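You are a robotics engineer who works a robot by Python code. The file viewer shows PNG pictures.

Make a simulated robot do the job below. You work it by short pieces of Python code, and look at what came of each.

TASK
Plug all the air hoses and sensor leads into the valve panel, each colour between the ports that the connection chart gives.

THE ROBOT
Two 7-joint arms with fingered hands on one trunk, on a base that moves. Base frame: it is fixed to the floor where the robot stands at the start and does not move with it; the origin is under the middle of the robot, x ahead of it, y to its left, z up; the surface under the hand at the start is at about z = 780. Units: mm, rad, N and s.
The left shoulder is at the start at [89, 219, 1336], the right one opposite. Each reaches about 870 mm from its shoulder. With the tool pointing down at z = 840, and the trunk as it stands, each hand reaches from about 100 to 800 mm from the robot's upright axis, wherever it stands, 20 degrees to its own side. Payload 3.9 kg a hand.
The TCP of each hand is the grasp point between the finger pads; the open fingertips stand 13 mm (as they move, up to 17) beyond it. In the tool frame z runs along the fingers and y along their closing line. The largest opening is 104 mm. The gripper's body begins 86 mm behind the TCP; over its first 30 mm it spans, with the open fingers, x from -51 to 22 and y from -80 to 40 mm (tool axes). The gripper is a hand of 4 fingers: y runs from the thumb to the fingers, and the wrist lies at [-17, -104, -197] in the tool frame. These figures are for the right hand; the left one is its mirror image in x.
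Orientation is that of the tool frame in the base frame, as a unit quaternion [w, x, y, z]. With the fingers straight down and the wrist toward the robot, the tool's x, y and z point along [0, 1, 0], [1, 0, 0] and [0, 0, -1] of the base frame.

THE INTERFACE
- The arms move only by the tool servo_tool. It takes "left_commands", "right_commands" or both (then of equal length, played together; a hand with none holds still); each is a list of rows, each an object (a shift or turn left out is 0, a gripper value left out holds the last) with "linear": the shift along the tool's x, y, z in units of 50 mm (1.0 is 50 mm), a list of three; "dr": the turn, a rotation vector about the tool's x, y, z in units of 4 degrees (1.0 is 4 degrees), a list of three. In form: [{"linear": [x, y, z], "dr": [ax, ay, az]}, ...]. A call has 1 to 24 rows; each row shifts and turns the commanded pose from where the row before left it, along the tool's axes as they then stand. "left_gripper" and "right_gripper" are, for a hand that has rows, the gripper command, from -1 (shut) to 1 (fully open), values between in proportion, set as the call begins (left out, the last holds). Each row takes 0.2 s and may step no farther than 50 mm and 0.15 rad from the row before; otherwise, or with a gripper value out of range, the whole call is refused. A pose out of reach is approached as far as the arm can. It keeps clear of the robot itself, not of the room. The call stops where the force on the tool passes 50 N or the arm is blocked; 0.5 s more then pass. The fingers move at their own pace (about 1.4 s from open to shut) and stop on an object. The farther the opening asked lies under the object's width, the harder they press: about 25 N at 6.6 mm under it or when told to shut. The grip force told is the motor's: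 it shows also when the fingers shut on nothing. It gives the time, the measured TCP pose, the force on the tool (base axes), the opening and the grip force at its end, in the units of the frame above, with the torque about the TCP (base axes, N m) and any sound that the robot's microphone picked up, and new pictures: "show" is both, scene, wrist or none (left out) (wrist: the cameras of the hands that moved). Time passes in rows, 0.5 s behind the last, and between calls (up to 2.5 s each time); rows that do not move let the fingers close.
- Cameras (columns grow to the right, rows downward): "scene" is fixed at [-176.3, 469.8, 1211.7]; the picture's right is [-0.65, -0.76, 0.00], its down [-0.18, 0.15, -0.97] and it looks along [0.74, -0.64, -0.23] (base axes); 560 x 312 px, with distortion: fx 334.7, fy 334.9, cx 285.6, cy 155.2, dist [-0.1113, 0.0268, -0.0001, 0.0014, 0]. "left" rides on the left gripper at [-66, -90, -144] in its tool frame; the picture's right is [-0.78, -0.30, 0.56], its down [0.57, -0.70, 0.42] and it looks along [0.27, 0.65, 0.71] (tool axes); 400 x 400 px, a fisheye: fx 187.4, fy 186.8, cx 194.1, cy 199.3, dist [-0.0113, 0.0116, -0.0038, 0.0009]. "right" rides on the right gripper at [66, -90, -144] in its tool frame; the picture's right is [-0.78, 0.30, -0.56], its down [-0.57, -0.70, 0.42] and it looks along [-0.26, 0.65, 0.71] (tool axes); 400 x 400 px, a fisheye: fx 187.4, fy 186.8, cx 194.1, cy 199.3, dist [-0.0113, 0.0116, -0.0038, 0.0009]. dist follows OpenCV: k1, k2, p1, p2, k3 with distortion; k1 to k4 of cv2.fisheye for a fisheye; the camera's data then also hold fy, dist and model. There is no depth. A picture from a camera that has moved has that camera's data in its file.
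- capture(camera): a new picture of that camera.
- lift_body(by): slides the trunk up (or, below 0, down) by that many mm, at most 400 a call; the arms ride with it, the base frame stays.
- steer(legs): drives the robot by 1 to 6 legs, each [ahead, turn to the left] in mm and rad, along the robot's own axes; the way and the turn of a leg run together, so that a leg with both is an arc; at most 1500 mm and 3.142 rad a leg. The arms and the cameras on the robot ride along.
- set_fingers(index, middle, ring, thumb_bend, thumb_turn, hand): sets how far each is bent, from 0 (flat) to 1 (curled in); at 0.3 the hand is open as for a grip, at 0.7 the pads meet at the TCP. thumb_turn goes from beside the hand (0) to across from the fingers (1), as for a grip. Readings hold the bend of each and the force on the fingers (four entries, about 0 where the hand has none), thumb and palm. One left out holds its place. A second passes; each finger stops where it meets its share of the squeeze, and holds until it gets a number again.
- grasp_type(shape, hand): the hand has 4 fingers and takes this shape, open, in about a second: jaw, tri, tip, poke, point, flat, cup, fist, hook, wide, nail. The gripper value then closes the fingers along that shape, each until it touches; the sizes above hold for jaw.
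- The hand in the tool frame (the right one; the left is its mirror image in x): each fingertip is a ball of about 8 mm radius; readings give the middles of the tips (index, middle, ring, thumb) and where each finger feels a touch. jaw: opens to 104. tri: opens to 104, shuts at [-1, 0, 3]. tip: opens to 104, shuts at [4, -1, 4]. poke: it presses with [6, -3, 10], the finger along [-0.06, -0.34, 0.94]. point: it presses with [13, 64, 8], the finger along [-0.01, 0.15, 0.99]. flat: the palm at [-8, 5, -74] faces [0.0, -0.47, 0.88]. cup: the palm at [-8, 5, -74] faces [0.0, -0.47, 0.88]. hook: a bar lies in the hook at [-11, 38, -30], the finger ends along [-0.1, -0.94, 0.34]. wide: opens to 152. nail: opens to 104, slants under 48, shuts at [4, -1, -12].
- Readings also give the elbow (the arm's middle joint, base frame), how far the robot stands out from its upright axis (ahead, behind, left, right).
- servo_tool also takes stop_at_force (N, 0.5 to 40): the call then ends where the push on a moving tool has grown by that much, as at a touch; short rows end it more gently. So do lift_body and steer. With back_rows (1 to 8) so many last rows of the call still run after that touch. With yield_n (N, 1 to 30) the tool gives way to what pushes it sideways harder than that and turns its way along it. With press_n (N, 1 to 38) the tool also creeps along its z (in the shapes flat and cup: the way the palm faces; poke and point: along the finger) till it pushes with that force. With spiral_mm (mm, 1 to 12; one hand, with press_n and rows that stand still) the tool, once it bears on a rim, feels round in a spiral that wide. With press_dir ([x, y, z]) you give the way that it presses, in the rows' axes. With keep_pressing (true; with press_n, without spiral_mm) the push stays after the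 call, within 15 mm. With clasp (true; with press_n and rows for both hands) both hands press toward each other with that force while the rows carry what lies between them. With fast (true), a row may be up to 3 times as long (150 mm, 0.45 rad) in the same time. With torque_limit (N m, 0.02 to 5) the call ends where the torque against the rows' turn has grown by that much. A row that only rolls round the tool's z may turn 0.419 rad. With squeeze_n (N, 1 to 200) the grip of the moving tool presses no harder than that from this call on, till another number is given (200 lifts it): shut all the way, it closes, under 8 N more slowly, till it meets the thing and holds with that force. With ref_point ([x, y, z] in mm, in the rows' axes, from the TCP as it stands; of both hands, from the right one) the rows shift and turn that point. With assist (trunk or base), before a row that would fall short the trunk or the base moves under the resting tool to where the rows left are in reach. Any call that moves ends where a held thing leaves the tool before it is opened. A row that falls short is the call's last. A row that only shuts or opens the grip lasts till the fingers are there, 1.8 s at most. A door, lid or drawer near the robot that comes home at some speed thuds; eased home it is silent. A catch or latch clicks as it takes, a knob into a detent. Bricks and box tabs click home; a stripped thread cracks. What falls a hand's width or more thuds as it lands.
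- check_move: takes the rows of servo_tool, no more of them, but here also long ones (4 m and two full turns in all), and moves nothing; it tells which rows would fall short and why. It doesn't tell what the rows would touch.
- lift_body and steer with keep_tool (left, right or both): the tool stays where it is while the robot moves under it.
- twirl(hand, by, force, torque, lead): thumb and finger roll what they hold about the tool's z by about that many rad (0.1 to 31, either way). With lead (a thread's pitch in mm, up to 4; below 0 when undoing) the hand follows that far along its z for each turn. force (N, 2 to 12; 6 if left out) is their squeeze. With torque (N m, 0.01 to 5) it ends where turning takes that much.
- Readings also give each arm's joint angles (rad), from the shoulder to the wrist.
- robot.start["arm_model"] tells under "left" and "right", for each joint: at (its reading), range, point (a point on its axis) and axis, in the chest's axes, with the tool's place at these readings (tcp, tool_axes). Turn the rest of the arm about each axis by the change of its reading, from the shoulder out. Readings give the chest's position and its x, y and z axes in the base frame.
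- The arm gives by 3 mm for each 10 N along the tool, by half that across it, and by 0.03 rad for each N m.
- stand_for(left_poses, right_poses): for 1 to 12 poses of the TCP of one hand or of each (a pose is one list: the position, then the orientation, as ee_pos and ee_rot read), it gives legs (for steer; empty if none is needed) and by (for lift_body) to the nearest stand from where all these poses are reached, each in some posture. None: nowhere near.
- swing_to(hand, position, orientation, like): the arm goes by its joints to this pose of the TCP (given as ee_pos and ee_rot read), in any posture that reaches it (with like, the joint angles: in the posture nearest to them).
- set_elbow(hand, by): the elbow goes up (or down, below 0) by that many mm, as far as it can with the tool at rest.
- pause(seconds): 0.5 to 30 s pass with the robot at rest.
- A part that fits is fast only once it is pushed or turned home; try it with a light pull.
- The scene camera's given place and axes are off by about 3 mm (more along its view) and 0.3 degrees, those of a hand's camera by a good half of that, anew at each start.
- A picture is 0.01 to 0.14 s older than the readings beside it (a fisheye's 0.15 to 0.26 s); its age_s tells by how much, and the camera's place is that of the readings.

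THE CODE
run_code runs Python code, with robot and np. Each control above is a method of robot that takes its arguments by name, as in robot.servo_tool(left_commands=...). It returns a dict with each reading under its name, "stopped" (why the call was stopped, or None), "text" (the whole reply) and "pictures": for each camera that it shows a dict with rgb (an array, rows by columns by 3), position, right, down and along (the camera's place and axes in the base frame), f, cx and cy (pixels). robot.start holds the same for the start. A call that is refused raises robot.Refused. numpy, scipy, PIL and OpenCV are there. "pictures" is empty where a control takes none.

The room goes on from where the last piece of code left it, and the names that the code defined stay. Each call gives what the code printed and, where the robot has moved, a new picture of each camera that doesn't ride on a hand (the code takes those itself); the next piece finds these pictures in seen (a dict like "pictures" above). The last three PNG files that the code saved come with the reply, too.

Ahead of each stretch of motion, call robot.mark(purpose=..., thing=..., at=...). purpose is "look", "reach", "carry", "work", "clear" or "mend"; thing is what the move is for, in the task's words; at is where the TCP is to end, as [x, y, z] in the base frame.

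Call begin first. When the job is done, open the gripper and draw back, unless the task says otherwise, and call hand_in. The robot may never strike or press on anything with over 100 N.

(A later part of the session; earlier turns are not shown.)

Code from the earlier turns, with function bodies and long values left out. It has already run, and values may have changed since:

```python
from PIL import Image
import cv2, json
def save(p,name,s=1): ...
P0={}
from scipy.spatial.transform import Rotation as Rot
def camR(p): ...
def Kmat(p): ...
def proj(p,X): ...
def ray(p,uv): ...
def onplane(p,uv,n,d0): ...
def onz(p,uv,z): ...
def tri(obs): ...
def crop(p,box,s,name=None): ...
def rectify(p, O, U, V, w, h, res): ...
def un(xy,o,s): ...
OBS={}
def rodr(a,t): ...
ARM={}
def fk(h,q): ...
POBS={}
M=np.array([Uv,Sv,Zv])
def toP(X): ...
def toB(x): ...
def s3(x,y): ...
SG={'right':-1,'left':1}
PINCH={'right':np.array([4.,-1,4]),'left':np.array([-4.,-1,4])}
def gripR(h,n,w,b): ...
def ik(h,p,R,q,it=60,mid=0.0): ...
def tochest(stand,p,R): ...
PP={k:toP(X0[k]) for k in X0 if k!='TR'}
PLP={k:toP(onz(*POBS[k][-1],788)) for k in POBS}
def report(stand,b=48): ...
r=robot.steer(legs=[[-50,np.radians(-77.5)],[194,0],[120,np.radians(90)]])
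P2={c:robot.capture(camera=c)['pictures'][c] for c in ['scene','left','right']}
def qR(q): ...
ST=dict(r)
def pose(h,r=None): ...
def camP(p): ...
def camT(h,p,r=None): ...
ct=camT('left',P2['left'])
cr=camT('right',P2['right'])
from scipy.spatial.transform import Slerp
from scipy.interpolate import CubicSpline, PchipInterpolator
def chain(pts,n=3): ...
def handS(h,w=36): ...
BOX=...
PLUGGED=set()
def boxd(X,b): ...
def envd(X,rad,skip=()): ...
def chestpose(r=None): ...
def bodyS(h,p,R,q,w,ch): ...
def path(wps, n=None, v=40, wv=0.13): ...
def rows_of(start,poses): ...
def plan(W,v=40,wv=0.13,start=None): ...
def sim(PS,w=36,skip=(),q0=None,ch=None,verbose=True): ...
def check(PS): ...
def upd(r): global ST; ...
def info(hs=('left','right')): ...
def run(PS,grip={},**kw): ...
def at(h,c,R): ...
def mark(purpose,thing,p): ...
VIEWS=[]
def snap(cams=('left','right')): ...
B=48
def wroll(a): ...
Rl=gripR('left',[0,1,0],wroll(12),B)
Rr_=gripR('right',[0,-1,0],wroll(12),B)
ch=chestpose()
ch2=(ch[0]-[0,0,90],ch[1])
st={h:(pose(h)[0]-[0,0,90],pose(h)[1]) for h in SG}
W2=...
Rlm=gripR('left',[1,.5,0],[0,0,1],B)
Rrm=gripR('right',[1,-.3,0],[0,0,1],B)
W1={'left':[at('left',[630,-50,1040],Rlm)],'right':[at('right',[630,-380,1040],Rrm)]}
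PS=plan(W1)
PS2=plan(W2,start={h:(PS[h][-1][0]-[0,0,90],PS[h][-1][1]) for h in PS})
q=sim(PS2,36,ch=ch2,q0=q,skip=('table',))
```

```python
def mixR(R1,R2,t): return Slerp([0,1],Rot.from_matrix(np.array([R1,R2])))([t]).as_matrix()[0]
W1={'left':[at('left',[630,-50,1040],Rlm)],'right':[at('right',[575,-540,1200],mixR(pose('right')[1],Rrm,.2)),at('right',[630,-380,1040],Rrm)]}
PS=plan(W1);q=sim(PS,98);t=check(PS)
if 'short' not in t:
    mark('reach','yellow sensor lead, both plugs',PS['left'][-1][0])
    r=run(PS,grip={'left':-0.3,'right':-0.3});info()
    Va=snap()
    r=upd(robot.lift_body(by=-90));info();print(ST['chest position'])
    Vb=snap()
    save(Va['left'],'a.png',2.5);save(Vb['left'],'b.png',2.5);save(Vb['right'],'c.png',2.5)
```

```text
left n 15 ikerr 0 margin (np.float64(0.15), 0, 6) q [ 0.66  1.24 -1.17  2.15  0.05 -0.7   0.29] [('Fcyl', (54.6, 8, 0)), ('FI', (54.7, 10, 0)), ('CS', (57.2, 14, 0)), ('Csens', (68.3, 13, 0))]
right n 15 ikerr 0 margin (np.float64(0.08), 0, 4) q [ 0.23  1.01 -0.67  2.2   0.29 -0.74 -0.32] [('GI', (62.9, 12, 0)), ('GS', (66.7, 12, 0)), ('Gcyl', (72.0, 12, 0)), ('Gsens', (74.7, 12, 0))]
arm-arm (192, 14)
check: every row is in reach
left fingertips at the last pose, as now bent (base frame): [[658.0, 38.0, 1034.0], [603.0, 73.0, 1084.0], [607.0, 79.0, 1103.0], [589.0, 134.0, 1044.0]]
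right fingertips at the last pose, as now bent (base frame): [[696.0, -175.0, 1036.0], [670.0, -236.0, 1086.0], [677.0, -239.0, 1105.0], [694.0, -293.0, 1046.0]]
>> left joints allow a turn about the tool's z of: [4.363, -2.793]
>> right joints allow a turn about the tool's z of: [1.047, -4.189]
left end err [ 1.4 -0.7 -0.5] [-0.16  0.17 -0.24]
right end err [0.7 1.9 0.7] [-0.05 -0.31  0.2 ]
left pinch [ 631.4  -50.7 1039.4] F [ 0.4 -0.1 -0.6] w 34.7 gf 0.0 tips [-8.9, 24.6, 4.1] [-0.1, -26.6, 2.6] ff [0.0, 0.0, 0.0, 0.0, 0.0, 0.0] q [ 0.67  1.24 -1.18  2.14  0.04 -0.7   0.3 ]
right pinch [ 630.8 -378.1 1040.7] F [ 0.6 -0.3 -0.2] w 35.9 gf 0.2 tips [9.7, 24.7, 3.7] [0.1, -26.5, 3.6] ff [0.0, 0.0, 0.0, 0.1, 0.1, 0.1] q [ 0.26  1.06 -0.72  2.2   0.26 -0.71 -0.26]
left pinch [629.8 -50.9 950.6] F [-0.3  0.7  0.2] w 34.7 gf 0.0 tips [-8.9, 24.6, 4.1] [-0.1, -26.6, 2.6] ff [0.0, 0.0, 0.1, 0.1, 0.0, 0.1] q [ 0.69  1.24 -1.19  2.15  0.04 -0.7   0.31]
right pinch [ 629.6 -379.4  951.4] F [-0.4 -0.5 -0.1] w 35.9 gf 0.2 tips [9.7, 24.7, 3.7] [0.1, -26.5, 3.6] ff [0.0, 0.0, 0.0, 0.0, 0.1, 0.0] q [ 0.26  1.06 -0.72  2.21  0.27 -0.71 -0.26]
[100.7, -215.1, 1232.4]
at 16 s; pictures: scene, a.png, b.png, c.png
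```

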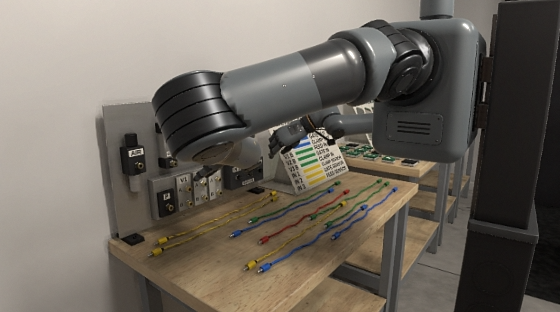

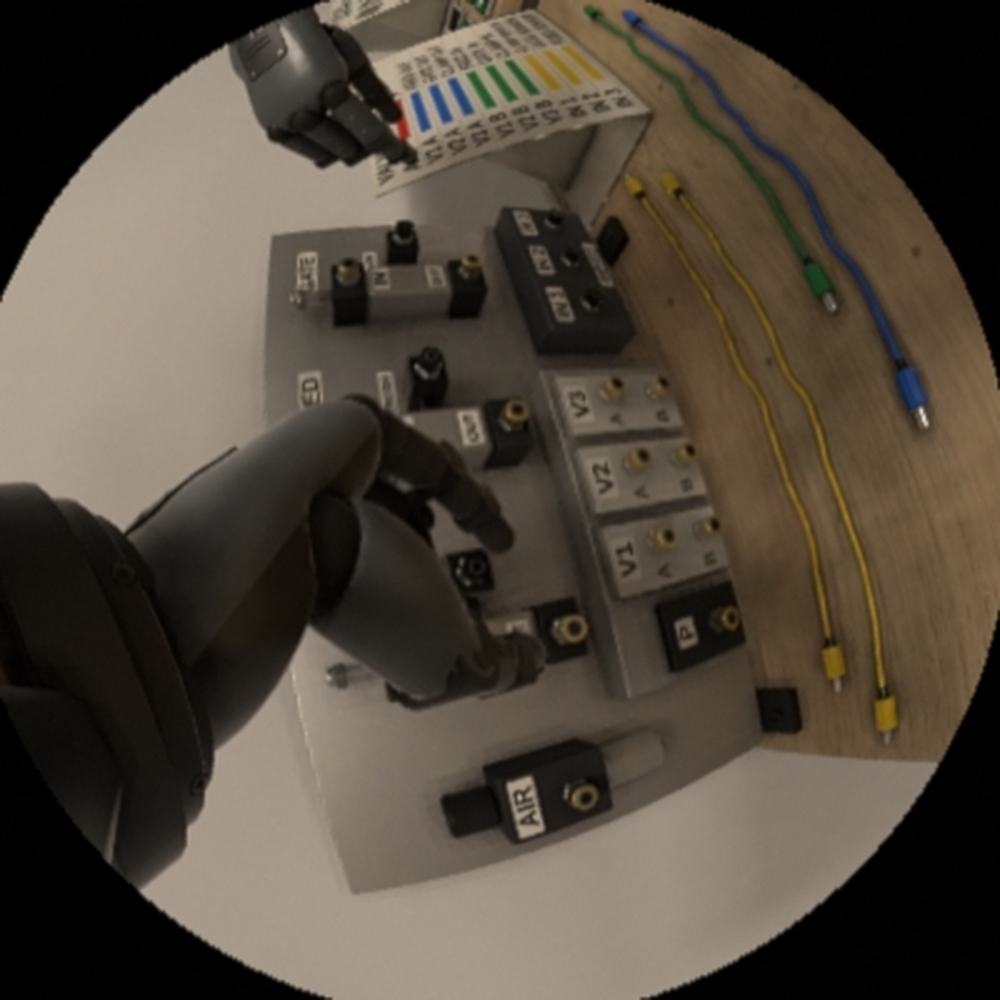

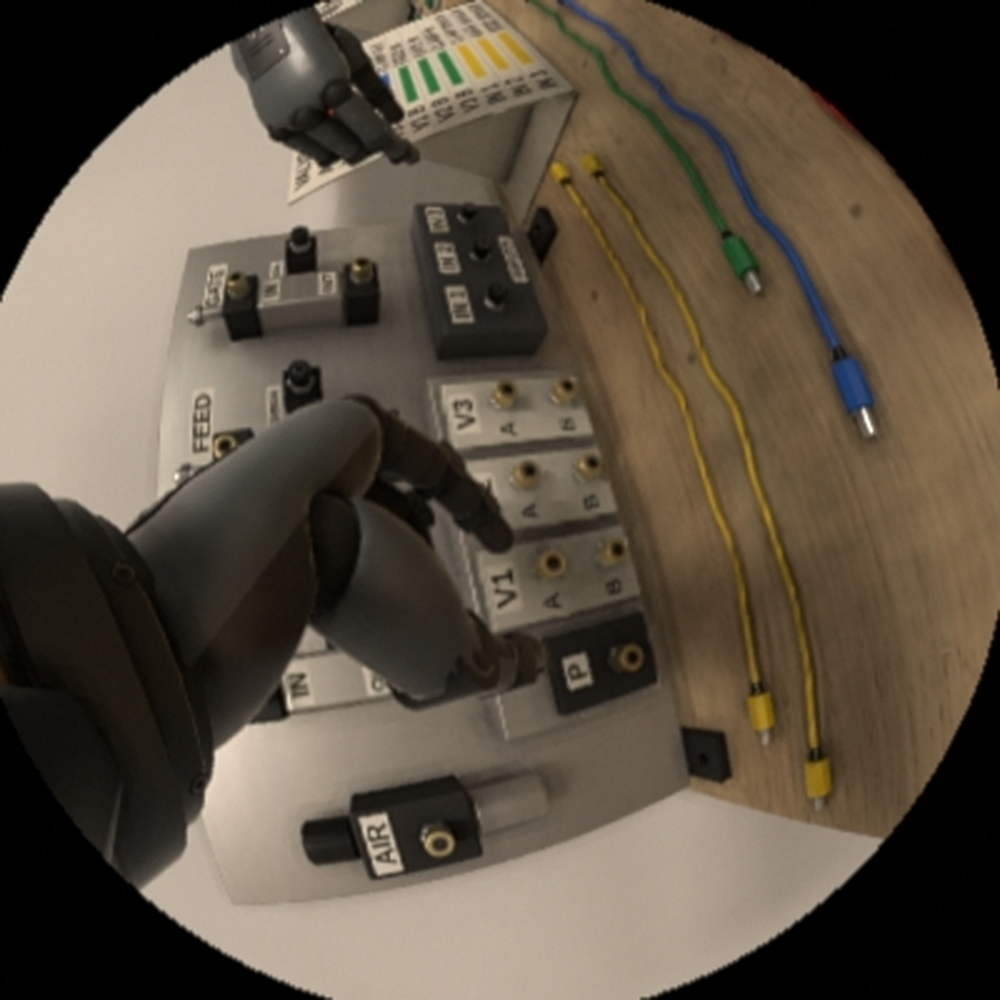

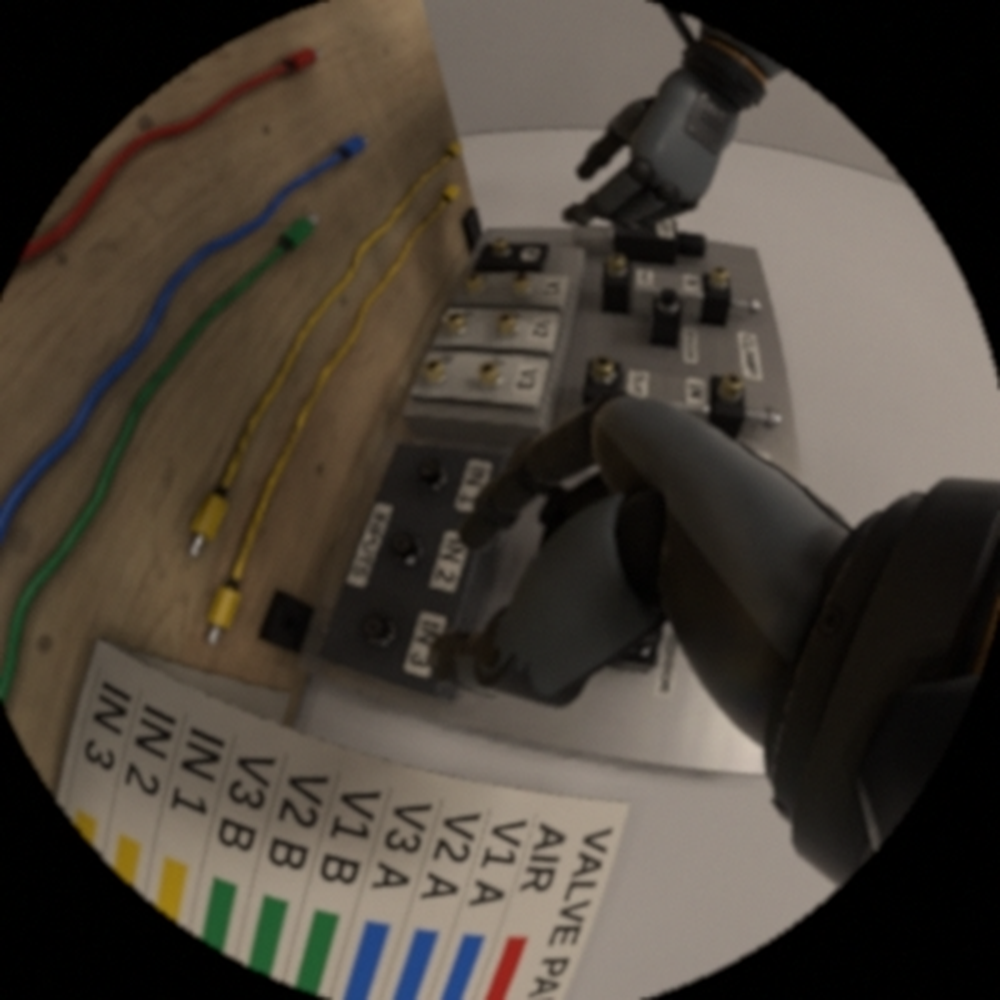

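```python
from PIL import ImageDraw
def patch(p,c,U,V,half=16,res=.25):
    c=np.asarray(c,float);U=np.asarray(U,float);V=np.asarray(V,float)
    return rectify(p,c-U*(half-res/2)-V*(half-res/2),U,V,2*half+1e-6,2*half+1e-6,res)
def gam(a,g=.6): return (255*(a/255.)**g).astype(np.uint8)
def mosaic(views,keys,PP_,name,half=16,res=.25,cross=True):
    n=int(2*half/res);im=Image.new('RGB',(n*len(keys),n*len(views)));d=ImageDraw.Draw(im)
    for i,p in enumerate(views):
        for j,k in enumerate(keys):
            im.paste(Image.fromarray(gam(patch(p,PP_[k],[0,-1,0],[0,0,-1],half,res))),(j*n,i*n))
            cx,cy=j*n+n/2,i*n+n/2
            if cross:
                for dx,dy in[(1,0),(-1,0),(0,1),(0,-1)]: d.line([cx+dx*n*.36,cy+dy*n*.36,cx+dx*n*.5,cy+dy*n*.5],fill=(0,255,255))
                d.point([cx,cy],fill=(0,255,255))
            d.text((j*n+2,i*n+2),'%s v%d'%(k,p['id']),fill=(255,0,0))
    im.save(name)
print([(p['id'],p['cam'],p['position'].round().tolist()) for p in VIEWS])
vs=[VIEWS[i] for i in [0,5,6,7,8]]
mosaic(vs,['AIR','P','V1A','V1B','V2A','V2B','V3A','V3B','CO','FO'],PP,'a.png',res=.2)
mosaic(vs,['GO','CI','FI','GI','CS','FS','GS','IN1','IN2','IN3'],PP,'b.png',res=.2)
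crop(VIEWS[7],(270,75,370,335),6,'c.png')
```

```text
[(0, 'scene', [-70.0, 497.0, 1212.0]), (1, 'left', [455.0, -156.0, 1421.0]), (2, 'right', [207.0, -405.0, 1425.0]), (3, 'left', [532.0, -270.0, 1422.0]), (4, 'right', [355.0, -572.0, 1425.0]), (5, 'left', [456.0, -38.0, 1091.0]), (6, 'right', [457.0, -420.0, 1092.0]), (7, 'left', [456.0, -40.0, 1004.0]), (8, 'right', [457.0, -422.0, 1003.0])]
at 16 s; pictures: a.png, b.png, c.png
```

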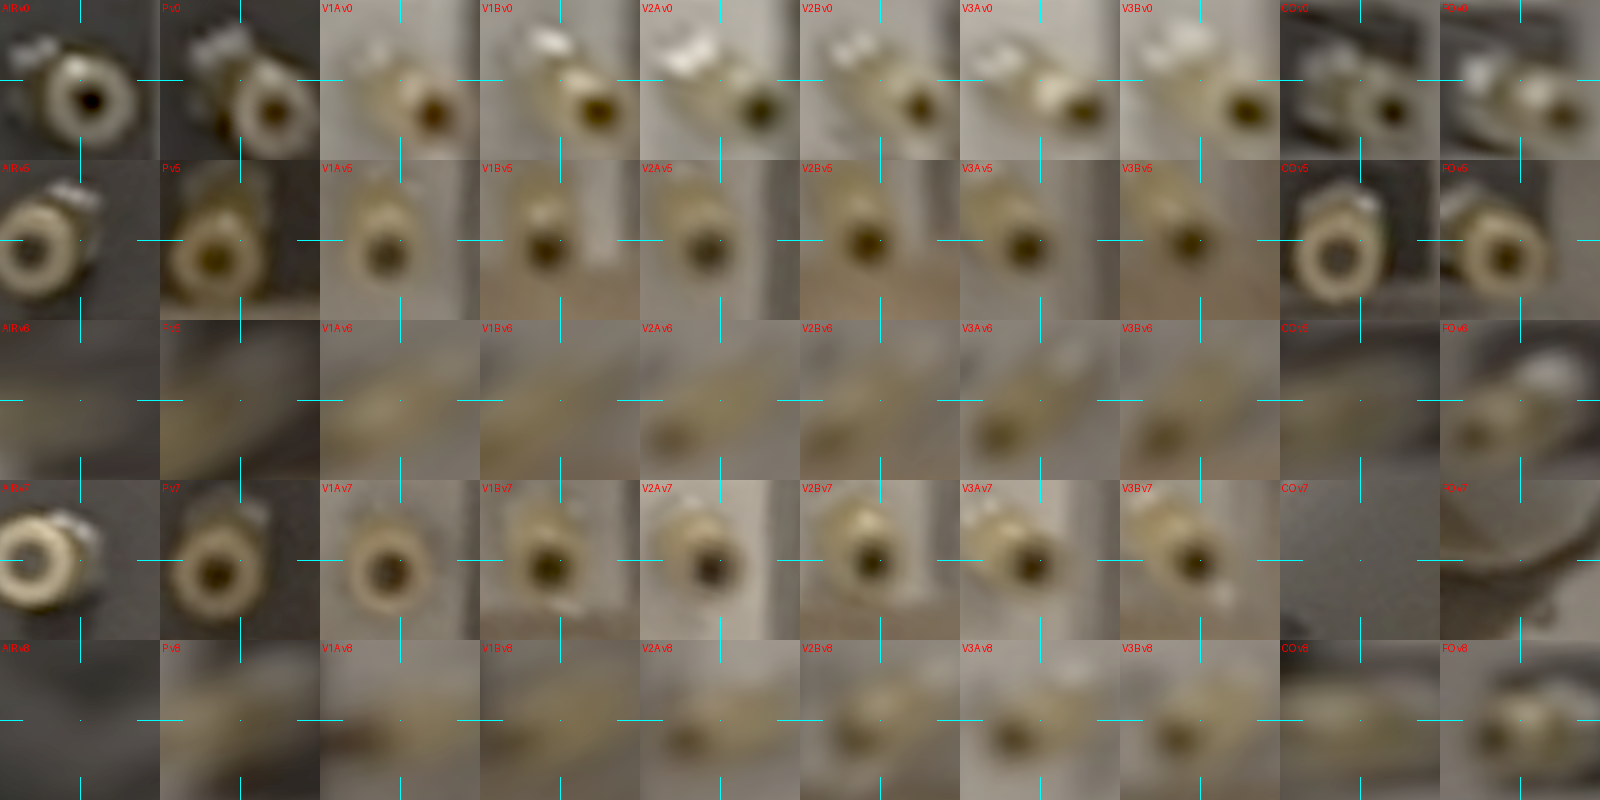

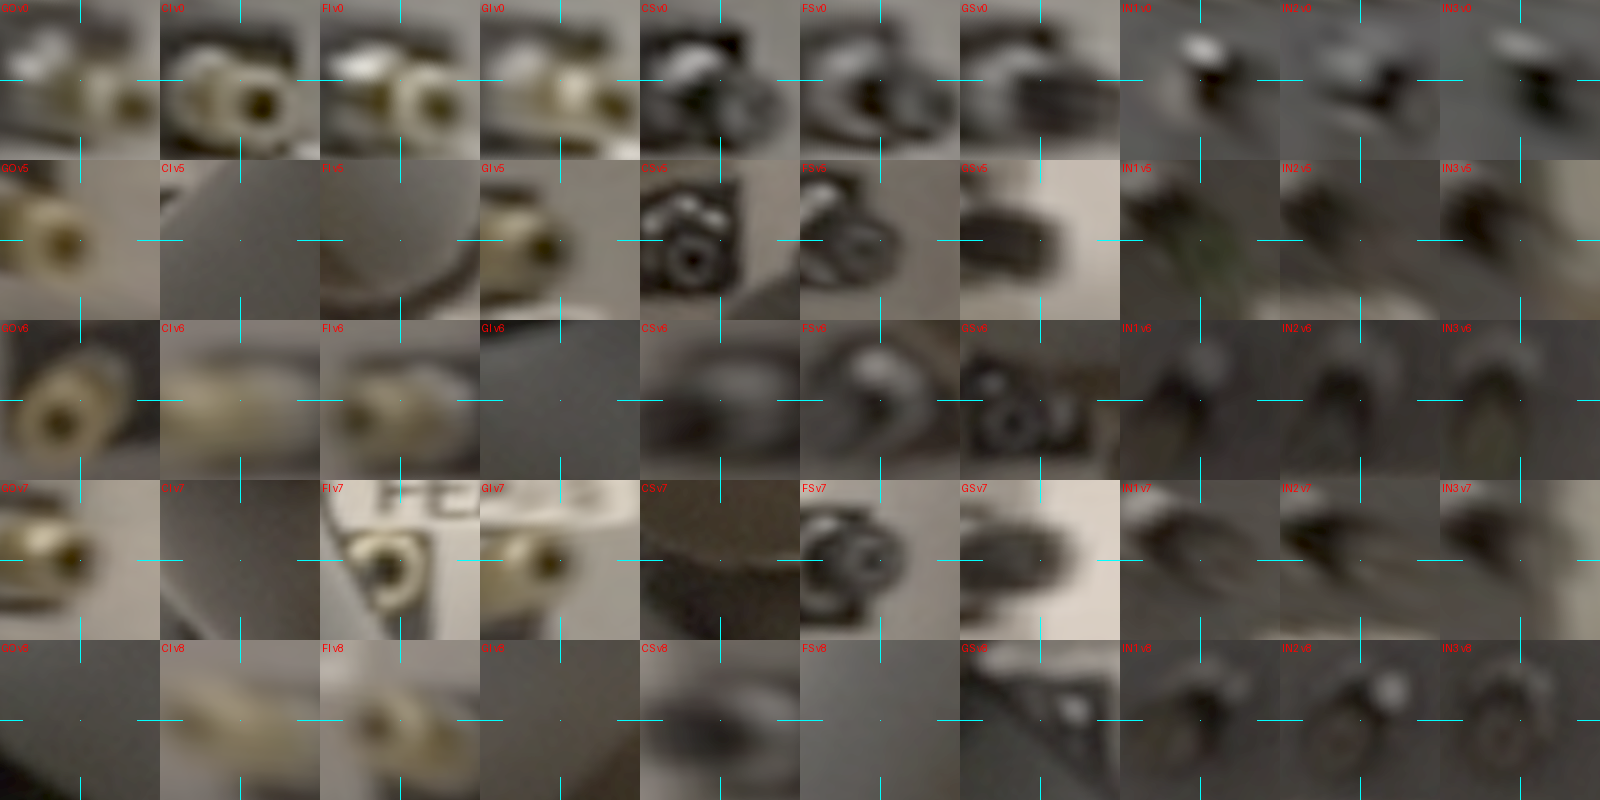

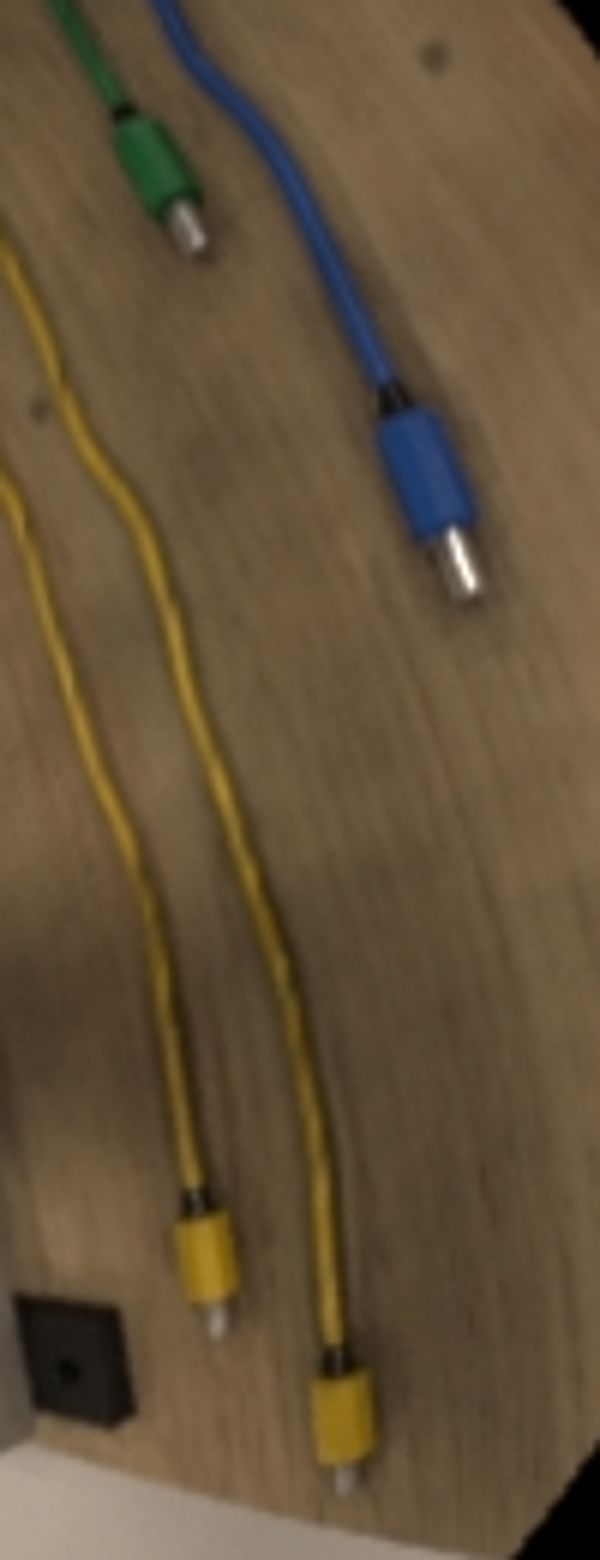

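```python
from scipy.optimize import least_squares
OB=[]  # (view id, key, uv, sigma px)
def addmos(vids,keys,PP_,D,half=16,res=.2,sig=.35,cams=None):
    n=int(2*half/res)
    for i,v in enumerate(vids):
        for k,xy in D.get(v,{}).items():
            j=keys.index(k);dx=(xy[0]-j*n-n/2)*res;dy=(xy[1]-i*n-n/2)*res
            assert abs(dx)<half and abs(dy)<half,(v,k)
            cam=cams[i] if cams else VIEWS[v]
            OB.append((v,k,proj(cam,PP_[k]+[0,-dx,-dy])[0],xy[2] if len(xy)>2 else sig))
addmos([0,5,6,7,8],['AIR','P','V1A','V1B','V2A','V2B','V3A','V3B','CO','FO'],PP,{
0:dict(AIR=(91,100),P=(274,112),V1A=(434,115),V1B=(597,112),V2A=(761,111),V2B=(920,109),V3A=(1083,112),V3B=(1247,112),CO=(1392,111),FO=(1563,116)),
5:dict(AIR=(30,251),P=(215,259),V1A=(387,256),V1B=(546,251),V2A=(707,252),V2B=(867,244),V3A=(1026,248),V3B=(1190,244),CO=(1339,257),FO=(1507,258)),
6:dict(V2A=(668,440,.6),V3A=(995,437,.5),V3B=(1163,440,.5),FO=(1473,436,.5)),
7:dict(AIR=(30,562),P=(216,574),V1A=(389,572),V1B=(549,568),V2A=(711,569),V2B=(872,562),V3A=(1032,565),V3B=(1195,563)),
8:dict(V2A=(686,740,.5),V2B=(853,738,.5),V3A=(1013,738,.5),V3B=(1177,738,.5),FO=(1492,737,.5))})
addmos([0,5,6,7,8],['GO','CI','FI','GI','CS','FS','GS','IN1','IN2','IN3'],PP,{
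0:dict(GO=(133,107),CI=(260,105),FI=(438,106),GI=(612,106),CS=(750,110,.5),FS=(920,112,.7)),
5:dict(GO=(65,245),GI=(542,250),CS=(692,260),FS=(858,250,.5)),
6:dict(GO=(59,424),FI=(358,418,.5),GS=(1012,423),IN1=(1168,442,1),IN2=(1335,440,1),IN3=(1497,440,1)),
7:dict(GO=(72,558),FI=(385,570),GI=(548,562),FS=(868,560,.5),IN1=(1200,565,1)),
8:dict(FI=(377,726,.5),IN1=(1175,740,1),IN2=(1340,742,.6),IN3=(1503,738,.5))})
for k in OBS:
    if k=='TR' or k[0]=='I' or k[-1]=='S': continue
    for p,uv in OBS[k]:
        if p is P0['left']: OB.append((1,k,uv,.8))
        if p is P0['right']: OB.append((2,k,uv,.8))
for k in POBS:
    if len(POBS[k])>1:
        OB.append((0,k,POBS[k][0][1],.6));OB.append((1,k,POBS[k][1][1],.6))
for k,xy in dict(G1L=(157,165),B1L=(426,472),Y1L=(207,1256),Y2L=(343,1418)).items(): OB.append((7,k,un(xy,(270,75),6),.6))
for k in ['Y1L','Y2L']: OB.append((0,k,POBS[k][0][1],.6))
for k,xy in dict(Y1R=(872,408),Y2R=(783,427),B1L=(305,340),G1L=(463,381),RL=(246,479),G2L=(557,681),G3L=(475,785),B3L=(339,837),B2R=(800,987),Y3R=(820,846),RR=(1046,845),B1R=(1037,742),G1R=(1195,768),Y1L=(236,95),Y2L=(148,110)).items(): OB.append((2,k,un(xy,(0,115),7),.7))
for k,xy in dict(Y1R=(225,606),Y2R=(210,516),G1L=(299,232),B1L=(352,149),RL=(303,59)).items(): OB.append((8,k,np.array(xy)/2.5-.5,1.))
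CAL={c:np.zeros(6) for c in ['scene','left','right']}
def corr(p,d=None,e=None):
    d=CAL[p['cam']] if d is None else d
    Rc=camR(p);q=dict(p);R2=(Rc.T@Rot.from_rotvec(np.radians(d[3:])).as_matrix());pos=p['position']+Rc.T@d[:3]
    if e is not None:
        Re=Rot.from_rotvec(np.radians(e[3:])).as_matrix();R2=Re@R2;pos=pos+e[:3]
    q['position']=pos;q['right'],q['down'],q['along']=R2.T
    return q
FIX={}  # key -> (pos, sigma) from touch
def BA(verbose=True):
    keys=sorted({o[1] for o in OB});vids=sorted({o[0] for o in OB if VIEWS[o[0]]['cam']!='scene'})
    x0=np.r_[np.concatenate([CAL[c] for c in CAL]),np.zeros(6*len(vids)),np.concatenate([(PP[k] if k in PP else PLP[k]) for k in keys]),714,0,788,714]
    byv={v:[o for o in OB if o[0]==v] for v in {o[0] for o in OB}}
    def unpack(x):
        c={n:x[6*i:6*i+6] for i,n in enumerate(CAL)};e={v:x[18+6*i:24+6*i] for i,v in enumerate(vids)}
        o=18+6*len(vids);X={k:x[o+3*i:o+3*i+3] for i,k in enumerate(keys)};return c,e,X,x[-4:]
    def f(x,det=False):
        c,e,X,g=unpack(x);res=[];dd={}
        for v,os_ in byv.items():
            cam=corr(VIEWS[v],c[VIEWS[v]['cam']],e.get(v))
            d=proj(cam,[X[o[1]] for o in os_])-np.array([o[2] for o in os_]);dd[v]=d
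            res.append((d/np.array([o[3] for o in os_])[:,None]).ravel())
        res+= [c['scene']/[3,3,5,.3,.3,.3],c['left']/[1.5,1.5,2.5,.18,.18,.18],c['right']/[1.5,1.5,2.5,.18,.18,.18]]
        res+= [e[v]/[.8,.8,.8,.15,.15,.15] for v in vids]
        s=[]
        for k in keys:
            if k in PP: s.append((X[k][0]-(g[0] if not(k[0]=='I' or k[-1]=='S') else g[3])-g[1]*(X[k][1]+160)/100)/.3)
            elif k[0]!='Y': s.append((X[k][2]-g[2])/.5)
            if k in FIX: s+=list((X[k]-FIX[k][0])/FIX[k][1])
        s.append((g[0]-g[3])/2)
        for grp in [['CI','FI','GI'],['CO','FO','GO'],['CS','FS','GS'],['V1A','V2A','V3A'],['V1B','V2B','V3B'],['IN1','IN2','IN3']]:
            s+=[(X[grp[0]][2]-X[grp[1]][2])/.15,(X[grp[2]][2]-X[grp[1]][2])/.15]
        for a,b in [('CI','CO'),('FI','FO'),('GI','GO'),('V1A','V1B'),('V2A','V2B'),('V3A','V3B')]: s.append((X[a][1]-X[b][1])/.15)
        for a,b,c_ in [('V1A','V2A','V3A'),('IN1','IN2','IN3')]: s.append((X[a][1]+X[c_][1]-2*X[b][1])/.2)
        for a in 'FG': s.append((X[a+'S'][1]-X[a+'I'][1]-X['CS'][1]+X['CI'][1])/.2)
        if det: return dd
        return np.concatenate(res+[s])
    sol=least_squares(f,x0,loss='soft_l1',f_scale=2)
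    c,e,X,g=unpack(sol.x)
    for n in CAL: CAL[n]=c[n].copy()
    for v in vids: VIEWS[v]['e']=e[v].copy()
    for k in keys: (PP if k in PP else PLP)[k]=X[k].copy()
    if verbose:
        print({n:c[n].round(2) for n in c});print('g',g.round(2),'yaw',np.degrees(-g[1]/100).round(2))
        dd=f(sol.x,True)
        for v in sorted(dd): print(v,VIEWS[v]['cam'],len(dd[v]),'rms',np.sqrt((dd[v]**2).mean()).round(2),e[v].round(2) if v in e else '')
        print({k:X[k].round(1).tolist() for k in keys})
    return g
G=BA()
```

```text
{'scene': array([-2.37,  0.18, -4.99,  0.03, -0.29,  0.02]), 'left': array([ 0.61,  0.34, -0.4 , -0.03,  0.13,  0.14]), 'right': array([ 0.03,  2.  ,  1.63, -0.06, -0.06, -0.04])}
g [714.17  -0.22 788.13 715.19] yaw 0.13
0 scene 33 rms 0.12 
1 left 28 rms 0.25 [-0.26 -0.08 -0.46  0.02  0.08  0.02]
2 right 29 rms 0.41 [-0.18  0.23 -0.01 -0.01  0.01  0.22]
5 left 14 rms 0.09 [-0.3  -0.21  0.65 -0.01 -0.02 -0.07]
6 right 10 rms 0.26 [ 0.77 -0.25  0.35  0.06 -0.09 -0.19]
7 left 17 rms 0.25 [ 0.14  0.03 -0.35  0.09  0.06  0.  ]
8 right 14 rms 0.35 [-0.16  0.09 -0.16  0.02  0.08  0.01]
{'AIR': [713.6, 79.4, 994.2], 'B1L': [551.2, -96.6, 788.0], 'B1R': [520.8, -571.8, 788.2], 'B2L': [373.8, -11.2, 788.2], 'B2R': [345.7, -488.2, 788.2], 'B3L': [321.9, -252.0, 788.2], 'CI': [713.9, -26.2, 1077.3], 'CO': [713.9, -26.2, 977.2], 'CS': [715.0, -74.2, 1026.6], 'FI': [714.2, -171.1, 1077.3], 'FO': [714.1, -171.1, 977.2], 'FS': [715.3, -219.1, 1026.6], 'G1L': [573.5, -193.2, 788.1], 'G1R': [544.2, -668.2, 788.2], 'G2L': [441.2, -319.5, 788.1], 'G3L': [375.0, -302.3, 788.2], 'GI': [714.5, -316.4, 1077.3], 'GO': [714.5, -316.4, 977.2], 'GS': [715.6, -364.4, 1026.6], 'IN1': [715.5, -282.2, 873.1], 'IN2': [715.6, -338.5, 873.1], 'IN3': [715.7, -394.7, 873.1], 'P':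 [713.8, 1.4, 854.0], 'RL': [464.5, -114.6, 788.1], 'RR': [464.7, -592.1, 788.1], 'V1A': [714.0, -68.0, 890.9], 'V1B': [714.0, -67.9, 844.8], 'V2A': [714.0, -128.1, 890.9], 'V2B': [714.1, -128.1, 844.8], 'V3A': [714.2, -188.2, 890.9], 'V3B': [714.2, -188.2, 844.8], 'Y1L': [676.8, 60.9, 788.5], 'Y1R': [677.1, -415.4, 788.7], 'Y2L': [635.6, 105.3, 788.4], 'Y2R': [637.1, -372.7, 787.8], 'Y3L': [407.1, 1.1, 789.2], 'Y3R': [417.3, -476.3, 789.1]}
at 16 s; pictures: none, as the robot has not moved
```

```python
def cv(p):
    if isinstance(p,int): p=VIEWS[p]
    return corr(p,None,p.get('e'))
def topmos(items,name,half=40,res=.2,cols=4):
    n=int(2*half/res);rows=(len(items)+cols-1)//cols;im=Image.new('RGB',(n*cols,n*rows));d=ImageDraw.Draw(im)
    for i,(v,k) in enumerate(items):
        c=PLP[k];x0=(i%cols)*n;y0=(i//cols)*n
        im.paste(Image.fromarray(gam(patch(cv(v),c,[0,-1,0],[-1,0,0],half,res),.75)),(x0,y0))
        for t in range(-30,31,10):
            for t2 in range(-30,31,10): d.ellipse([x0+n/2+t/res-1,y0+n/2+t2/res-1,x0+n/2+t/res+1,y0+n/2+t2/res+1],fill=(0,255,255) if t or t2 else (255,0,255))
        d.text((x0+2,y0+2),'%s v%s'%(k,v if isinstance(v,int) else v['id']),fill=(255,255,255))
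    im.save(name)
topmos([(7,'Y1L'),(5,'Y1L'),(7,'Y2L'),(7,'B1L'),(8,'Y1R'),(6,'Y1R'),(8,'Y2R'),(7,'G1L')],'a.png')
```

```text
at 16 s; pictures: a.png
```

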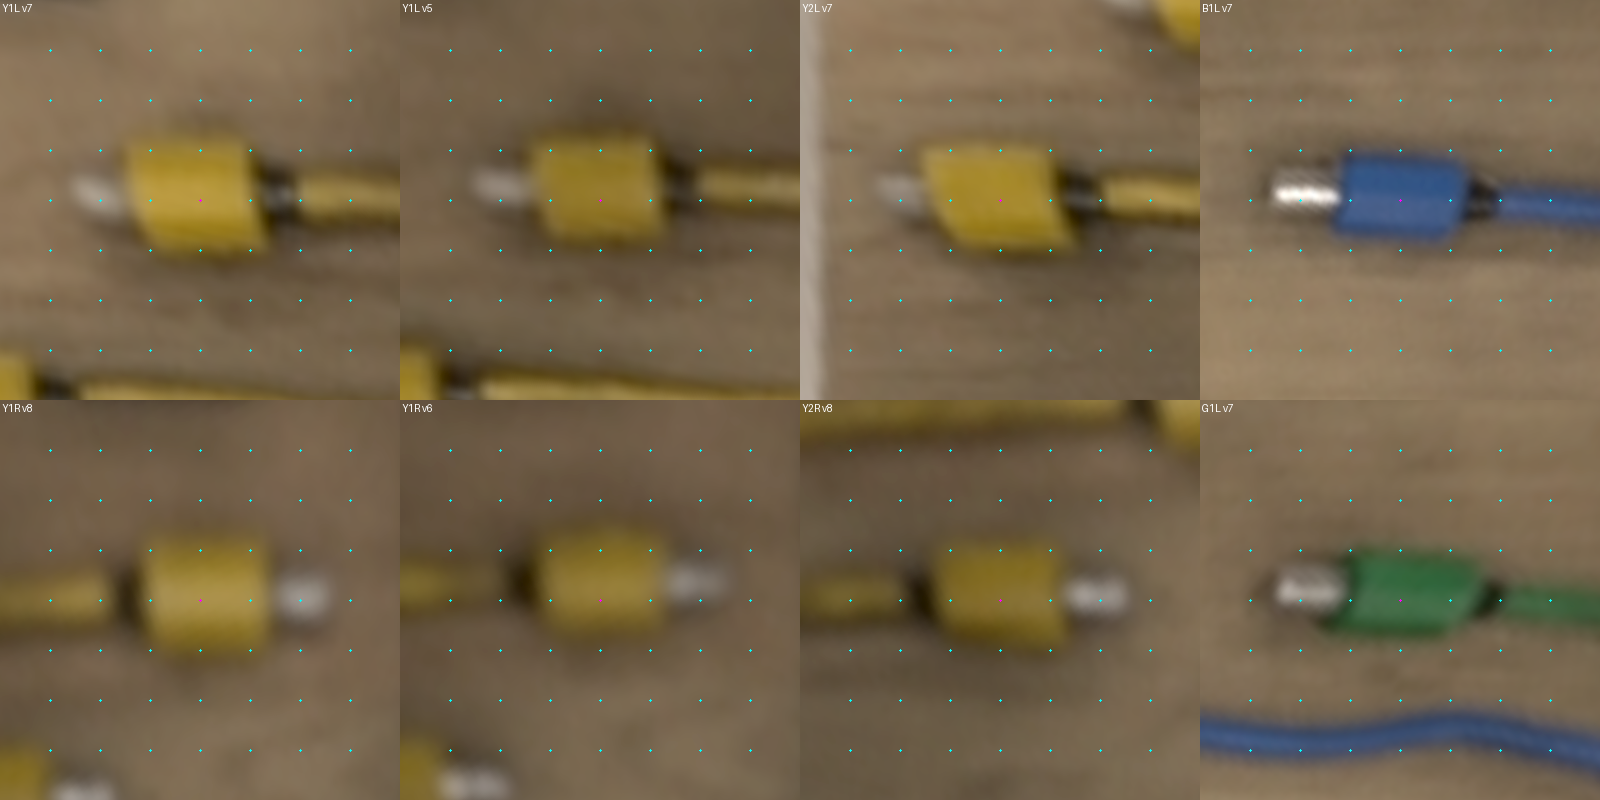

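```python
from scipy import ndimage as ndi
def colmap(a,c):
    a=a.astype(float);R_,G_,B_=a[...,0],a[...,1],a[...,2];s=a.sum(-1)+15
    return {'Y':(G_-B_)/s,'G':(G_-R_)/s,'B':(B_-R_)/s,'R':(R_-G_)/s}[c]
def centroid(cam,k,half=26,res=.25):
    c=PLP[k];a=patch(cam,c,[0,-1,0],[-1,0,0],half,res);n=a.shape[0]
    if a.sum(-1).min()<8: return None
    m=ndi.gaussian_filter(colmap(a,k[0]),1.5);yy,xx=np.mgrid[:n,:n];rr=np.hypot(xx-n/2+.5,yy-n/2+.5)*res
    hi=np.percentile(m[rr<7],70);lo=np.median(m[rr>18])
    if hi-lo<.08: return None
    # colour difference (not normalised) weighs mixed edge pixels evenly
    mask=m>(hi+lo)/2
    k_=cv2.getStructuringElement(cv2.MORPH_ELLIPSE,(int(12/res),)*2)
    mask=cv2.morphologyEx(mask.astype(np.uint8),cv2.MORPH_OPEN,k_)
    lab,_=ndi.label(mask);l=lab[n//2,n//2]
    if l==0: return None
    mk=lab==l;cy,cx=ndi.center_of_mass(mk)
    return np.array([-(cy-n/2+.5)*res,-(cx-n/2+.5)*res,0]),mk.sum()*res*res
OBk=[o for o in OB if o[1] in PP];newo=[]
for k in PLP:
    o=[]
    for p in VIEWS:
        cam=cv(p);uv=proj(cam,PLP[k])[0]
        if p['cam']!='scene' and np.hypot(uv[0]-194,uv[1]-199)>195: continue
        z=centroid(cam,k)
        if z is None: continue
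        o.append((p['id'],z[0][:2].round(1).tolist(),int(z[1])))
        if np.linalg.norm(z[0])<6: newo.append((p['id'],k,proj(cam,PLP[k]+z[0])[0],.5))
    print(k,o)
OB=OBk+newo
G=BA()
```

```text
Y1L [(0, [-2.3, 2.1], 759), (1, [-1.9, -11.0], 605), (2, [-3.9, -6.8], 849), (4, [-1.8, -7.6], 856), (5, [2.1, -0.5], 552), (6, [0.3, -6.3], 590), (7, [-0.2, -0.5], 582), (8, [-1.1, -6.0], 712)]
Y2L [(0, [-1.0, 0.5], 670), (2, [-4.2, -8.3], 773), (3, [0.9, -5.2], 600), (5, [1.8, -1.6], 493), (6, [0.1, -7.0], 637), (7, [-0.9, -1.0], 513), (8, [-1.1, -8.7], 633)]
G1L [(0, [-0.4, -1.1], 536), (1, [-1.7, -2.0], 278), (2, [-2.3, -1.4], 363), (3, [-0.4, -2.8], 310), (4, [-1.3, -3.0], 306), (5, [2.1, -1.4], 338), (6, [2.6, -1.8], 330), (7, [1.0, -2.2], 379), (8, [1.1, -0.8], 322)]
B1L [(0, [-0.1, -1.3], 643), (1, [-1.5, -1.0], 326), (2, [-2.3, -2.1], 432), (3, [-0.9, -2.2], 349), (4, [-1.5, -3.0], 420), (5, [1.8, -0.6], 376), (6, [2.1, -0.7], 365), (7, [0.6, -0.8], 386), (8, [0.7, 1.0], 357)]
RL [(0, [0.4, -2.1], 571), (1, [-0.7, -3.0], 294), (2, [-1.6, -3.0], 353), (3, [0.1, -4.0], 299), (8, [1.9, -3.3], 240)]
Y3L [(0, [0.2, -2.0], 606), (1, [-0.1, -4.3], 415), (3, [2.3, -4.7], 486)]
B2L [(0, [1.1, -2.3], 540), (1, [-0.6, -2.9], 336), (3, [0.1, -3.4], 343)]
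Y1R [(0, [-2.4, 5.0], 1100), (1, [-0.0, 2.7], 552), (2, [-1.3, 2.9], 736), (3, [0.9, 0.4], 505), (4, [-0.7, 2.1], 644), (5, [1.7, 2.7], 633), (6, [3.6, 1.3], 577), (7, [2.0, 0.7], 650), (8, [0.6, -0.3], 651)]
Y2R [(0, [0.5, 3.0], 888), (1, [-0.8, 1.6], 461), (2, [-1.8, 2.8], 658), (3, [0.1, -0.9], 465), (4, [-1.1, 4.4], 566), (5, [2.0, 2.4], 491), (6, [3.9, 2.4], 468), (7, [1.0, 2.1], 552), (8, [0.8, 0.7], 509)]
G1R [(0, [-0.8, 4.1], 572), (1, [0.0, 1.0], 287), (2, [-1.1, 0.9], 320), (4, [-1.1, -0.3], 304)]
B1R [(0, [1.4, 2.1], 716), (1, [0.4, 1.9], 376), (2, [-0.8, 0.8], 425), (3, [0.8, -1.4], 362), (4, [-0.2, 0.9], 374)]
RR [(0, [0.4, 4.2], 698), (1, [0.8, 2.2], 355), (2, [0.1, 2.3], 331), (4, [0.6, 0.9], 334)]
G2L [(0, [-0.1, -2.6], 436), (1, [0.3, -2.1], 283), (2, [-0.2, -2.4], 301), (3, [1.1, -4.1], 281), (4, [0.8, -3.1], 277)]
Y3R [(0, [1.8, 1.9], 1005), (1, [3.3, 3.5], 661), (2, [2.4, 3.3], 639), (4, [3.0, 3.3], 575)]
G3L [(0, [1.4, -3.1], 434), (1, [-1.6, -0.4], 361), (2, [-1.3, -1.2], 325), (3, [-1.0, -3.3], 363), (4, [-2.0, -2.3], 348)]
B2R [(0, [0.8, 2.1], 492), (2, [-1.0, 0.6], 334), (4, [-0.1, 0.0], 351)]
B3L [(0, [1.1, -3.4], 492), (1, [-0.6, -1.3], 355), (2, [-0.7, -0.8], 348)]
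G2R [(4, [5.8, 5.6], 409)]
G3R [(0, [6.7, 5.6], 683), (4, [5.7, 6.0], 412)]
B3R [(0, [7.3, 3.8], 767), (4, [6.2, 4.8], 482)]
{'scene': array([-2.46,  0.81, -4.6 ,  0.1 , -0.28,  0.01]), 'left': array([ 0.16,  0.61, -0.7 ,  0.01,  0.1 ,  0.12]), 'right': array([ 0.49,  1.68,  1.45, -0.03, -0.06, -0.02])}
g [713.77  -0.19 788.85 714.74] yaw 0.11
0 scene 33 rms 0.16 
1 left 27 rms 0.35 [-0.28  0.02 -0.4  -0.03  0.06  0.02]
2 right 27 rms 0.44 [ 0.05  0.24 -0.28 -0.07 -0.01  0.31]
3 left 11 rms 0.18 [-0.01  0.15  0.01  0.08 -0.01  0.03]
4 right 11 rms 0.23 [ 0.05 -0.06  0.14  0.03 -0.03 -0.05]
5 left 20 rms 0.15 [-0.57 -0.29  0.9  -0.01  0.06 -0.04]
6 right 14 rms 0.3 [ 0.09 -0.58  0.83  0.07  0.   -0.27]
7 left 19 rms 0.25 [ 0.33  0.06 -0.67  0.1   0.03 -0.04]
8 right 14 rms 0.24 [ 0.26  0.23 -0.37 -0.01  0.04  0.02]
{'AIR': [713.3, 79.3, 994.6], 'B1L': [551.6, -97.3, 788.9], 'B1R': [522.0, -570.9, 788.8], 'B2L': [374.4, -13.6, 788.8], 'B2R': [346.6, -487.7, 788.8], 'B3L': [322.1, -253.7, 788.9], 'CI': [713.5, -26.1, 1077.9], 'CO': [713.5, -26.1, 977.8], 'CS': [714.6, -74.2, 1027.1], 'FI': [713.8, -171.0, 1077.9], 'FO': [713.7, -171.0, 977.8], 'FS': [714.8, -219.0, 1027.1], 'G1L': [574.1, -194.9, 788.9], 'G1R': [544.7, -667.8, 788.8], 'G2L': [442.3, -322.2, 788.8], 'G3L': [374.6, -303.8, 788.9], 'GI': [714.1, -316.4, 1077.9], 'GO': [714.0, -316.4, 977.8], 'GS': [715.1, -364.4, 1027.1], 'IN1': [715.0, -282.1, 873.7], 'IN2': [715.1, -338.2, 873.7], 'IN3': [715.2, -394.3, 873.7], 'P': [713.5, 1.2, 854.6], 'RL': [465.5, -117.6, 788.7], 'RR': [466.2, -590.4, 788.8], 'V1A': [713.6, -68.0, 891.6], 'V1B': [713.6, -68.0, 845.5], 'V2A': [713.6, -128.1, 891.6], 'V2B': [713.7, -128.1, 845.5], 'V3A': [713.8, -188.2, 891.6], 'V3B': [713.8, -188.2, 845.5], 'Y1L': [678.7, 60.8, 787.3], 'Y1R':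 [678.6, -414.3, 788.7], 'Y2L': [636.7, 104.5, 787.6], 'Y2R': [638.2, -370.9, 788.4], 'Y3L': [408.5, -2.5, 788.7], 'Y3R': [420.6, -473.2, 790.2]}
at 16 s; pictures: none, as the robot has not moved
```

```python
PINCH={'right':np.array([3.5,-1,4]),'left':np.array([-3.5,-1,4])}
Rl=gripR('left',[0,1,0],wroll(10),B);Rr_=gripR('right',[0,-1,0],wroll(10),B)
W={'left':[at('left',[635,20,890],mixR(pose('left')[1],Rl,.75)),at('left',PLP['Y1L']+[-12,0,40],Rl)],'right':[at('right',[640,-400,890],mixR(pose('right')[1],Rr_,.7)),at('right',PLP['Y1R']+[-12,0,40],Rr_)]}
PS=plan(W);q=sim(PS,36);t=check(PS)
if 'short' not in t:
    mark('reach','yellow sensor lead, both plugs',PS['left'][-1][0])
    r=run(PS);info()
    V=snap()
    save(V['left'],'a.png',2.5);save(V['right'],'b.png',2.5)
    topmos([(V['left'],'Y1L'),(V['left'],'Y2L'),(V['right'],'Y1R'),(V['right'],'Y2R')],'c.png')
```

```text
left n 11 ikerr 0 margin (np.float64(0.37), 0, 4) q [ 0.59  0.68 -1.14  1.45 -0.28 -1.41  0.97] [('P', (12.0, 10, 7)), ('mani', (20.4, 10, 6)), ('table', (35.5, 10, 10)), ('footL', (44.8, 10, 0))]
right n 11 ikerr 0 margin (np.float64(0.32), 0, 4) q [ 0.37  0.22 -0.72  1.31 -0.74 -1.41  0.7 ] [('IN3', (11.3, 10, 6)), ('IN2', (18.6, 10, 8)), ('inblk', (21.5, 10, 6)), ('table', (36.9, 10, 10))]
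arm-arm (100, 10)
check: every row is in reach
left fingertips at the last pose, as now bent (base frame): [[665.0, 207.0, 827.0], [635.0, 175.0, 870.0], [626.0, 180.0, 888.0], [613.0, 200.0, 825.0]]
right fingertips at the last pose, as now bent (base frame): [[764.0, -251.0, 828.0], [724.0, -235.0, 871.0], [719.0, -244.0, 890.0], [714.0, -267.0, 827.0]]
>> left joints allow a turn about the tool's z of: [2.443, -1.396]
>> right joints allow a turn about the tool's z of: [1.222, -2.443]
left end err [-1.8  1.4 -1.5] [ 0.33 -0.29  0.1 ]
right end err [ 0.4 -0.7 -2.1] [ 0.05  0.05 -0.13]
left pinch [664.9  62.2 825.8] F [0.3 0.2 0.6] w 34.7 gf 0.0 tips [-8.9, 24.6, 4.1] [-0.1, -26.6, 2.6] ff [0.0, 0.1, 0.0, 0.0, 0.1, 0.1] q [ 0.58  0.68 -1.14  1.46 -0.29 -1.42  0.97]
right pinch [ 667.  -415.   826.6] F [0.6 0.3 0.2] w 36.1 gf 0.0 tips [9.7, 24.7, 3.7] [0.1, -26.5, 3.6] ff [0.0, 0.1, 0.0, 0.0, 0.0, 0.0] q [ 0.36  0.22 -0.72  1.31 -0.74 -1.42  0.7 ]
at 19 s; pictures: scene, a.png, b.png, c.png
```

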